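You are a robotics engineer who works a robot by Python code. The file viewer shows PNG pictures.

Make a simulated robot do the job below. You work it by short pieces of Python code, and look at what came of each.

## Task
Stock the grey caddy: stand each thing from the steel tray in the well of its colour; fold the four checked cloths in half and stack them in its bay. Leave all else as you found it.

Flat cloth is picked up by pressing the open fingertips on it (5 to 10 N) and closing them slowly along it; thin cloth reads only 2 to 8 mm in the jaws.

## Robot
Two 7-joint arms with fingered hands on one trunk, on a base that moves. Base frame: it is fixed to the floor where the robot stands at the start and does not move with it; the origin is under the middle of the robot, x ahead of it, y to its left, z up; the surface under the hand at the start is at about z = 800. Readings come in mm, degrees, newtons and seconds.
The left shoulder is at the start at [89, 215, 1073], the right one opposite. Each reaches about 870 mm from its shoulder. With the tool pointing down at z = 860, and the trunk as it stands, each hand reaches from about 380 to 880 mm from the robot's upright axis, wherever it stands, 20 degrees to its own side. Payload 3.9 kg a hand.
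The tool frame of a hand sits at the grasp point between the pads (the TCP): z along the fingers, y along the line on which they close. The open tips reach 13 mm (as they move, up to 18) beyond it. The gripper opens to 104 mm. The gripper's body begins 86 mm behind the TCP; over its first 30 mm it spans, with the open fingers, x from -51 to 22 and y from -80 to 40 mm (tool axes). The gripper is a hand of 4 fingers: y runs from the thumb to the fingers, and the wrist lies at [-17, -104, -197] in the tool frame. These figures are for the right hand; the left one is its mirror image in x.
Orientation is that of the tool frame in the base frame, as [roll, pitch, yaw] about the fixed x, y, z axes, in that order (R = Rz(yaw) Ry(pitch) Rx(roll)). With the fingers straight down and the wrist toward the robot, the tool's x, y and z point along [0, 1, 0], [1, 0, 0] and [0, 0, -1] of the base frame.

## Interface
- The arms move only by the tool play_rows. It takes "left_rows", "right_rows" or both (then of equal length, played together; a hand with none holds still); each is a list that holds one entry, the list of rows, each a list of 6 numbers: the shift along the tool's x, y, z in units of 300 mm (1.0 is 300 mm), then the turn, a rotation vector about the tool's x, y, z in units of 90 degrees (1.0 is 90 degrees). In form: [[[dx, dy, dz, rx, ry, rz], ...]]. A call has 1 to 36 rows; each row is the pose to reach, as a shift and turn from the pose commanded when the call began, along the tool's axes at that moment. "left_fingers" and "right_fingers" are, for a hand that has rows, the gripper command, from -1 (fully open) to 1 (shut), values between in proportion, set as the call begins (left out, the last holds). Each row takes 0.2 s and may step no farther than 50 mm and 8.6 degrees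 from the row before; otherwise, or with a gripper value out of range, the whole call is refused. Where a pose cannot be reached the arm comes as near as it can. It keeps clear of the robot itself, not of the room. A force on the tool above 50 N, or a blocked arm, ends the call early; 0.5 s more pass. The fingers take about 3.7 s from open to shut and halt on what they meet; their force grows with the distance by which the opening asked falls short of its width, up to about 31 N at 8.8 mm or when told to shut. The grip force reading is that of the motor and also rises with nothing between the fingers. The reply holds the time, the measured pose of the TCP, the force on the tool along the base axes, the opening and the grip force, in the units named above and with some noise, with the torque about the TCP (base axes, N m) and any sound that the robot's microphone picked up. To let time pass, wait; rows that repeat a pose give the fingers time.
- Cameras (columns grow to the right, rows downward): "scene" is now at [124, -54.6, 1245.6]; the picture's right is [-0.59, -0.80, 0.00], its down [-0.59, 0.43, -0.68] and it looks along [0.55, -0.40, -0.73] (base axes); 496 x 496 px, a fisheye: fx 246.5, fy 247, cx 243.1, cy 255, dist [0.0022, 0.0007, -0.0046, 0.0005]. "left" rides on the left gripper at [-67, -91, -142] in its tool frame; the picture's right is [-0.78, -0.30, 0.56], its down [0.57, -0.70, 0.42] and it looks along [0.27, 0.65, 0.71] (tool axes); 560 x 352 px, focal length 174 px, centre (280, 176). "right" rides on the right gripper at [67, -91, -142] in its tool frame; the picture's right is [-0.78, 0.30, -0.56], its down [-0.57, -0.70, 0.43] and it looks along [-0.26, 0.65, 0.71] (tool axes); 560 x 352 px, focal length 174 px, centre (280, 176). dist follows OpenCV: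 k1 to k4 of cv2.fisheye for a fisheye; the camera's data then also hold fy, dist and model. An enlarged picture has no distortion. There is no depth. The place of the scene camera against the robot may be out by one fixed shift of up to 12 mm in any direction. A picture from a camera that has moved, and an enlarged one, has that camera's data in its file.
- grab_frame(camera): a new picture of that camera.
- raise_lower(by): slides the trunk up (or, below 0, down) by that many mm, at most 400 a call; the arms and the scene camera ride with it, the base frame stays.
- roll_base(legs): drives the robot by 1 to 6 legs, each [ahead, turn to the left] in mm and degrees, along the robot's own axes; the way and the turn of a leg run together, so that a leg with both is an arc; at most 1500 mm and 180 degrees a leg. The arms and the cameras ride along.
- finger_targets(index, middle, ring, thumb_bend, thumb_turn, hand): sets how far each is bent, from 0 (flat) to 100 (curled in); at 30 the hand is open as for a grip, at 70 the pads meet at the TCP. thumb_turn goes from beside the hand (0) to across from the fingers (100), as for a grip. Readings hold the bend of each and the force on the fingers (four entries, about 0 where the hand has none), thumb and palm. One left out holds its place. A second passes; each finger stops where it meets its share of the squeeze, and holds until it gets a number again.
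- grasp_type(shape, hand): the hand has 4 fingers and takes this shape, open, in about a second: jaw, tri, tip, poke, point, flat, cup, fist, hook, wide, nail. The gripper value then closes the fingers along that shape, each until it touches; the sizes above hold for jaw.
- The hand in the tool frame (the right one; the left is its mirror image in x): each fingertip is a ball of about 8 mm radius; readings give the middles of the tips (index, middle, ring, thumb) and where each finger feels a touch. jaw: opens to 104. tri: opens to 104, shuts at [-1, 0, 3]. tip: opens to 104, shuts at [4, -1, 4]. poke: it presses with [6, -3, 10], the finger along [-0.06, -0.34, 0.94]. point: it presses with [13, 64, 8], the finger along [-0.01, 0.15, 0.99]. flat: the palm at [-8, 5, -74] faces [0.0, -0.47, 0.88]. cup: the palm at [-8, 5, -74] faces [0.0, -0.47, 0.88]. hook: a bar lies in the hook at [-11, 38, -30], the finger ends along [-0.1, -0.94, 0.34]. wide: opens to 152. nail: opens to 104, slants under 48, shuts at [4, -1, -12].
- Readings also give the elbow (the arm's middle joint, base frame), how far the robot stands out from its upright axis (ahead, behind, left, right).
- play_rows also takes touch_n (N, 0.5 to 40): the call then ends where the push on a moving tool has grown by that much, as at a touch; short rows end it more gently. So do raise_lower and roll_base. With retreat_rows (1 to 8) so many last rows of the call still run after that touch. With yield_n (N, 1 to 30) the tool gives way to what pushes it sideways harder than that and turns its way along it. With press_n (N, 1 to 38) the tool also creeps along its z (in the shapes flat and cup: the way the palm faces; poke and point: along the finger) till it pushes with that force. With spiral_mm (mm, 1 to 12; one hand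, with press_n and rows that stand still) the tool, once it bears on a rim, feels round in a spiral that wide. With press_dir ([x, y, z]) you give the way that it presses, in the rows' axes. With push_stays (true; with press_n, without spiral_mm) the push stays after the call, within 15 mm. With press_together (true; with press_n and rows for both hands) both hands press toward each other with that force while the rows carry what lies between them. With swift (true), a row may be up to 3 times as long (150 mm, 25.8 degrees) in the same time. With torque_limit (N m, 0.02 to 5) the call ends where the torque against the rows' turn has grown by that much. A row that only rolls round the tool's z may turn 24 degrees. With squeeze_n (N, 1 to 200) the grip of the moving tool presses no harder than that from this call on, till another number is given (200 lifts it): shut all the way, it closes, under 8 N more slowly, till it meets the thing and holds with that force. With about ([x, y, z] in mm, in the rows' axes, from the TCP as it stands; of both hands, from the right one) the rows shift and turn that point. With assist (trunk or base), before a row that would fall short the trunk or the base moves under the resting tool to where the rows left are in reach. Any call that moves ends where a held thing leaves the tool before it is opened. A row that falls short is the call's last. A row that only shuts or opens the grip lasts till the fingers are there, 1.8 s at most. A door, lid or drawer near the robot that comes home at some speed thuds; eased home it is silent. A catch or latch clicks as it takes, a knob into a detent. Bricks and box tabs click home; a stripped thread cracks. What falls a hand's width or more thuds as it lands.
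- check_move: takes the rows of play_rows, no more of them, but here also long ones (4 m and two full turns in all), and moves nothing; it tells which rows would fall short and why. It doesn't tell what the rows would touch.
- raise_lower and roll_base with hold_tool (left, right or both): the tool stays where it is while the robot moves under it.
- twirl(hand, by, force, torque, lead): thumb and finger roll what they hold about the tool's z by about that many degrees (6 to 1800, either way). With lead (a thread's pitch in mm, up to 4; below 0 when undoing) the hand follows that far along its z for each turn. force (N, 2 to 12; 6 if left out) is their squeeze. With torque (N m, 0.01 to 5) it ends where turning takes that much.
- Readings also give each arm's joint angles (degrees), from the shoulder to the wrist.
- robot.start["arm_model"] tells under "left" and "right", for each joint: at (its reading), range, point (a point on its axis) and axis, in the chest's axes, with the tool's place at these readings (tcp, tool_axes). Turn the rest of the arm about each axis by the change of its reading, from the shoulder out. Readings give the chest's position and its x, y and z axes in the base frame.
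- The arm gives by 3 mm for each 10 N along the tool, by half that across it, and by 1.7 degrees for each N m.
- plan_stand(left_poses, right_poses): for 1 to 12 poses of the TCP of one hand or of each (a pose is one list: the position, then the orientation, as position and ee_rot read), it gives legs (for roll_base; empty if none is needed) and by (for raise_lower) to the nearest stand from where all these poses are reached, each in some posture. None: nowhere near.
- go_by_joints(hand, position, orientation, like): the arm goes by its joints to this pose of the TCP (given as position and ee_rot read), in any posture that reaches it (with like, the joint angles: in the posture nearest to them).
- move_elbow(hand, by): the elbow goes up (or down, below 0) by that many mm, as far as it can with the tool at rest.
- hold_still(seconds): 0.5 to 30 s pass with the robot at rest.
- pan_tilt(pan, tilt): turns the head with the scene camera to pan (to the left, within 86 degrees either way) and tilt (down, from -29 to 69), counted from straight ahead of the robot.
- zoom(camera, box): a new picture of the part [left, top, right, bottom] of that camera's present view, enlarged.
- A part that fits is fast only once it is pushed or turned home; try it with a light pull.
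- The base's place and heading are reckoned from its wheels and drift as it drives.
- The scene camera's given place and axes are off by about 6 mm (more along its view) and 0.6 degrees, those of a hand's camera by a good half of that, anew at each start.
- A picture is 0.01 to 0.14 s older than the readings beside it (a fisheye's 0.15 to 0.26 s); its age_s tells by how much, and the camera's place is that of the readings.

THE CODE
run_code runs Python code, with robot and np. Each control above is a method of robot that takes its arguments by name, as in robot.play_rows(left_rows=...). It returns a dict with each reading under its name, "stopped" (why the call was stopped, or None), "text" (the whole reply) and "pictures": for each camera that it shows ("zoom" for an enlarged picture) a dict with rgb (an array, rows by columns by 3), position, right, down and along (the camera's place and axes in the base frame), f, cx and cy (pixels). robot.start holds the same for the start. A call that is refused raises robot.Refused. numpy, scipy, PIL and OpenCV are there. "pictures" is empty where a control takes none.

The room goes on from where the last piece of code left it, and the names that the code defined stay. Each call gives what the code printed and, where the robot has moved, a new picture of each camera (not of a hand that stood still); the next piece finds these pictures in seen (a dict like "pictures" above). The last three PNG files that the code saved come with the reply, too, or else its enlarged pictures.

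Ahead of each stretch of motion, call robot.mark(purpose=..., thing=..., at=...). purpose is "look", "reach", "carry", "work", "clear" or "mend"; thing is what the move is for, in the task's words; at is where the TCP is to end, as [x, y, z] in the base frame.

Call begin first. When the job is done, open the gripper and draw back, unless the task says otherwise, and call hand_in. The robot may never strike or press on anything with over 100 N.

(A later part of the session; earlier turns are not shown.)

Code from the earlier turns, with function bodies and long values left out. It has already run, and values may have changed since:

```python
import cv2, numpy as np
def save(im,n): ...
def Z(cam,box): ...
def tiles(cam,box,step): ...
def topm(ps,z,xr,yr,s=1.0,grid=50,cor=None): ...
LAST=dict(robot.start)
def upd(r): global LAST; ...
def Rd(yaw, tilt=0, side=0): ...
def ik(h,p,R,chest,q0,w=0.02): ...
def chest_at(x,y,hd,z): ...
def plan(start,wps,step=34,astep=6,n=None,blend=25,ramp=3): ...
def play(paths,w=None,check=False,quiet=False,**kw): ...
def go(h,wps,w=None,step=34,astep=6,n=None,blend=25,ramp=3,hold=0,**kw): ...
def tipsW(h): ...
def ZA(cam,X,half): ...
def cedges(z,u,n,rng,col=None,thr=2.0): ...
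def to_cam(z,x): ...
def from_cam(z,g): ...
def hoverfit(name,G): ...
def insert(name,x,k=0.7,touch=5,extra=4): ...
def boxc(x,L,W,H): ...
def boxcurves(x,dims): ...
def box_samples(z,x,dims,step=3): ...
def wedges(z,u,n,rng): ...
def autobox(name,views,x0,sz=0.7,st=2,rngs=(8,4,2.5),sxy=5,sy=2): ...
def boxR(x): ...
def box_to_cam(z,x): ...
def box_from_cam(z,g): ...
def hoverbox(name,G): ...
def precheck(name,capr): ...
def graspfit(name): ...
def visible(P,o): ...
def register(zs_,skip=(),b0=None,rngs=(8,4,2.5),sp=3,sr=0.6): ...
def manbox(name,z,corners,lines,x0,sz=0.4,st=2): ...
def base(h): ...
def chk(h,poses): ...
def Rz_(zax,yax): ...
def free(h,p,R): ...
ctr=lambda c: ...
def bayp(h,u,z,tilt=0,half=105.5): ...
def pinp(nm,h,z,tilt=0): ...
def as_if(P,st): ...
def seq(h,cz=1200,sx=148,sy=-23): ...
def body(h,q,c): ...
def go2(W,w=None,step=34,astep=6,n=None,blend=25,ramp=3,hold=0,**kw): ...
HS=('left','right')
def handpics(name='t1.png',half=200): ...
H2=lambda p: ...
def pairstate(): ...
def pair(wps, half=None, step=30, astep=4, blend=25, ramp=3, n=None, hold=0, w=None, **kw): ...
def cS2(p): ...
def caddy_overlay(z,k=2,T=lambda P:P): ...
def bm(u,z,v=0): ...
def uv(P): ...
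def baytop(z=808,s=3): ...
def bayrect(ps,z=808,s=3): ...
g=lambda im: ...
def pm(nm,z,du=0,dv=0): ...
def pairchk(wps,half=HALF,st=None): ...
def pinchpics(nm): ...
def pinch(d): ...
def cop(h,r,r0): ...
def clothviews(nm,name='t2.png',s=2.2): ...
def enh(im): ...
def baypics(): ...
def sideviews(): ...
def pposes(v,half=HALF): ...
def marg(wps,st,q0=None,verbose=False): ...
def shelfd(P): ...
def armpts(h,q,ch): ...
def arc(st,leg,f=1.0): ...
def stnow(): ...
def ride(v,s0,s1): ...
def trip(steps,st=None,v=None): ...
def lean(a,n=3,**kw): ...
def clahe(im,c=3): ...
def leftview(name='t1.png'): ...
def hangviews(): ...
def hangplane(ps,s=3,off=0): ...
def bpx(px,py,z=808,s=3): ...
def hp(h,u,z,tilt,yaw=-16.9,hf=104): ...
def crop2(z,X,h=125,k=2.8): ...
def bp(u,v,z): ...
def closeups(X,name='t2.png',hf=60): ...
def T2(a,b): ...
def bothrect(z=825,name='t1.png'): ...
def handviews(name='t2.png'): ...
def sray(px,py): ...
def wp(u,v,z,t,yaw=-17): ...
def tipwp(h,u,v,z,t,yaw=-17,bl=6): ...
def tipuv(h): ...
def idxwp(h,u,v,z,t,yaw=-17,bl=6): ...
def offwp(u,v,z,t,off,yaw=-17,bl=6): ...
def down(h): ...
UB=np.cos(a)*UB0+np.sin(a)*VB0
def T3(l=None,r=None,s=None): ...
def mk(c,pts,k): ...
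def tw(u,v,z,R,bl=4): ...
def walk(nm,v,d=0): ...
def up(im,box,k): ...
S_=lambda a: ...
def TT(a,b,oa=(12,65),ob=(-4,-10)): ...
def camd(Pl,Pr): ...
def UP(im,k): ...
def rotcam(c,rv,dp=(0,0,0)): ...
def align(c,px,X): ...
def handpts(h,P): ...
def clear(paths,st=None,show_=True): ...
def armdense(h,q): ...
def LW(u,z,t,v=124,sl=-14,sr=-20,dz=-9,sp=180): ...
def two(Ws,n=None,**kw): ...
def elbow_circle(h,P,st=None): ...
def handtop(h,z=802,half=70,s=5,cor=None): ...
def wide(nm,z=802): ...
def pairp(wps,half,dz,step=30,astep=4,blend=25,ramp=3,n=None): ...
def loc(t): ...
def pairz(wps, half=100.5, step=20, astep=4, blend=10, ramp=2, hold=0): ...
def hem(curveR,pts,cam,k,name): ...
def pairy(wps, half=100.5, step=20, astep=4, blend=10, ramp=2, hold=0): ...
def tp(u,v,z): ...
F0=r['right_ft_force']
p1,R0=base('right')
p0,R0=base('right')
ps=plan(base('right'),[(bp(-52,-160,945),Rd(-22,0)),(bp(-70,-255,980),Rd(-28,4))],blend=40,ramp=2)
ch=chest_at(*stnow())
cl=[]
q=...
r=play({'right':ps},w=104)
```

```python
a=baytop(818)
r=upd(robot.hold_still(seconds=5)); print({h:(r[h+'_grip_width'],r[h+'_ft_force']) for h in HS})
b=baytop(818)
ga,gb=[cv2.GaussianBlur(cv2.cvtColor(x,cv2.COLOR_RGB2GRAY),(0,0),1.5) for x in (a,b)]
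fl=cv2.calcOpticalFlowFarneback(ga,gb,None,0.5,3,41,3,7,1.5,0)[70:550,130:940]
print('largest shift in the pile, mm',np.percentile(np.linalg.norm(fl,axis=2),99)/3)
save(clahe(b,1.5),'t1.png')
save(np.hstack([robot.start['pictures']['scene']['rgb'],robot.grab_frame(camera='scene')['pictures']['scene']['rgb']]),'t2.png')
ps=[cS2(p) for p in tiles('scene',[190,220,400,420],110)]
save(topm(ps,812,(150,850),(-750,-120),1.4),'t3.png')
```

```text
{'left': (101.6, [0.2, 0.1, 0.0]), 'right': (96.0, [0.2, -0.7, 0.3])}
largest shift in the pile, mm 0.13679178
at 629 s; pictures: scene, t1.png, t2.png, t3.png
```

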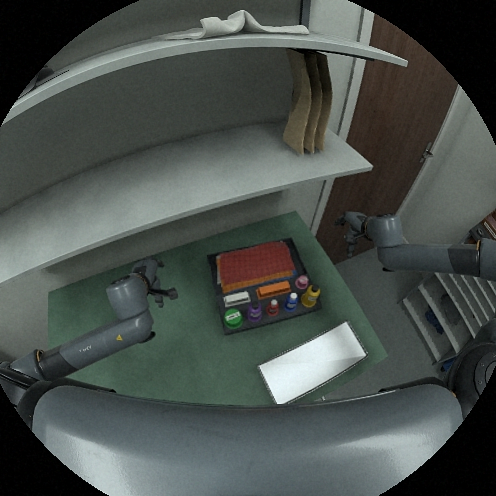

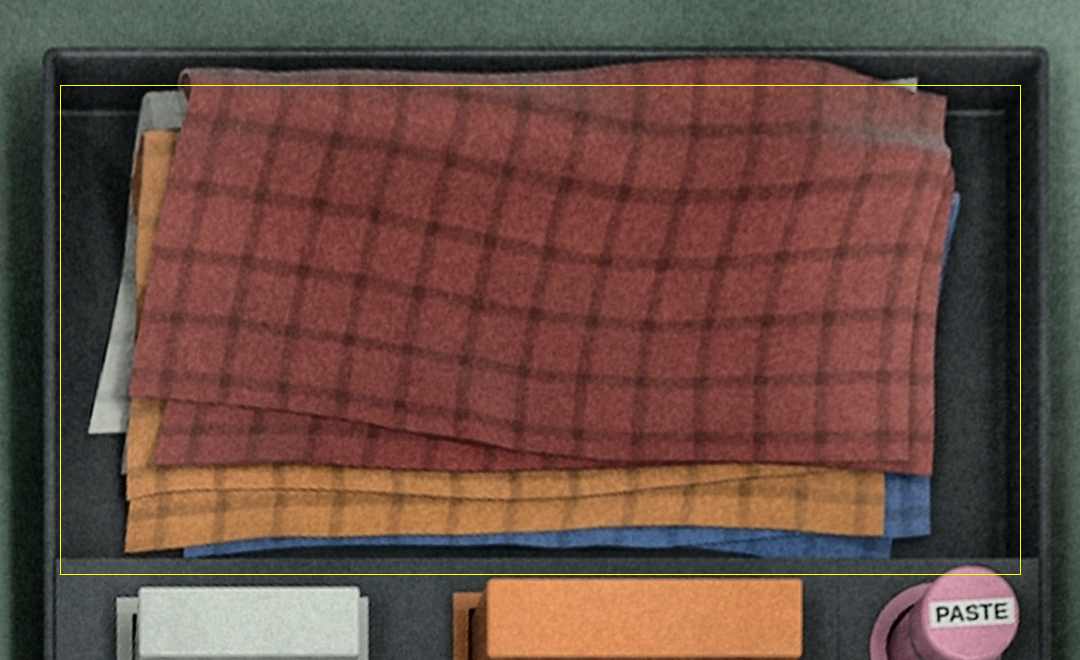

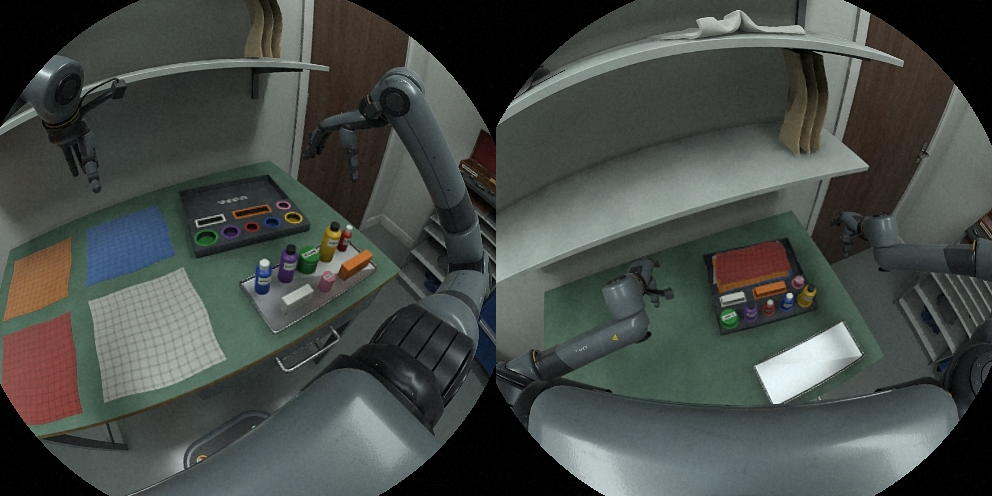

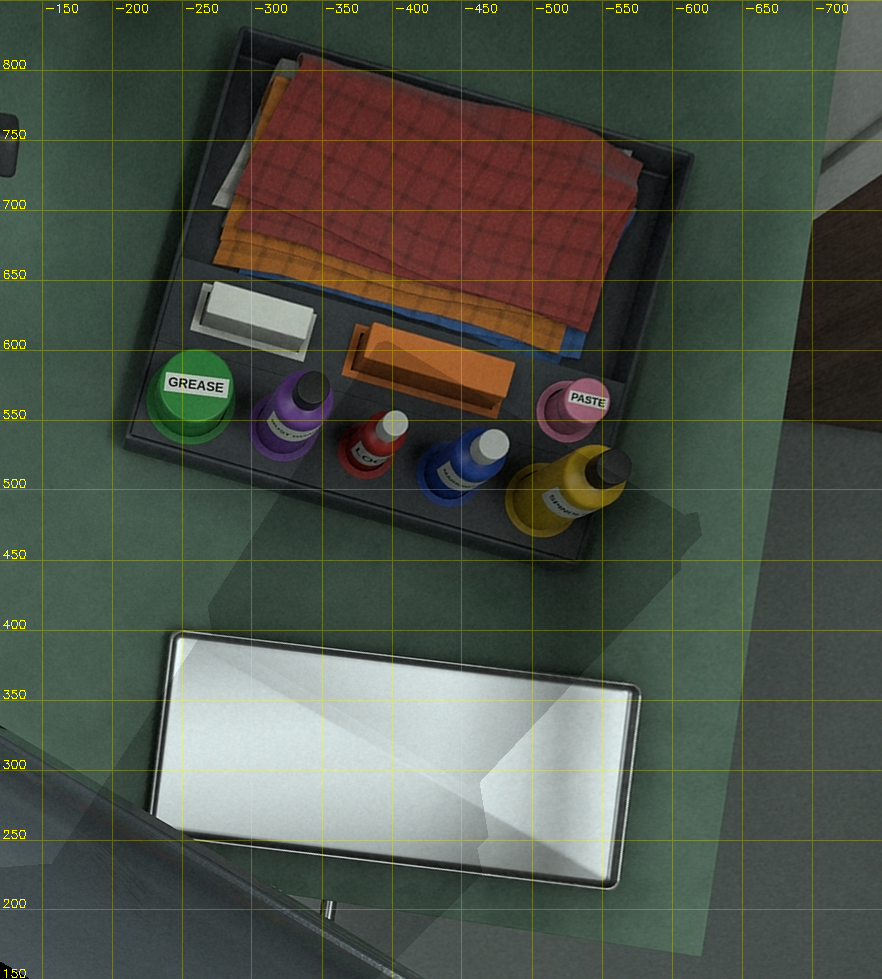

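Request:
hand_in()

```text
Handed in.
```

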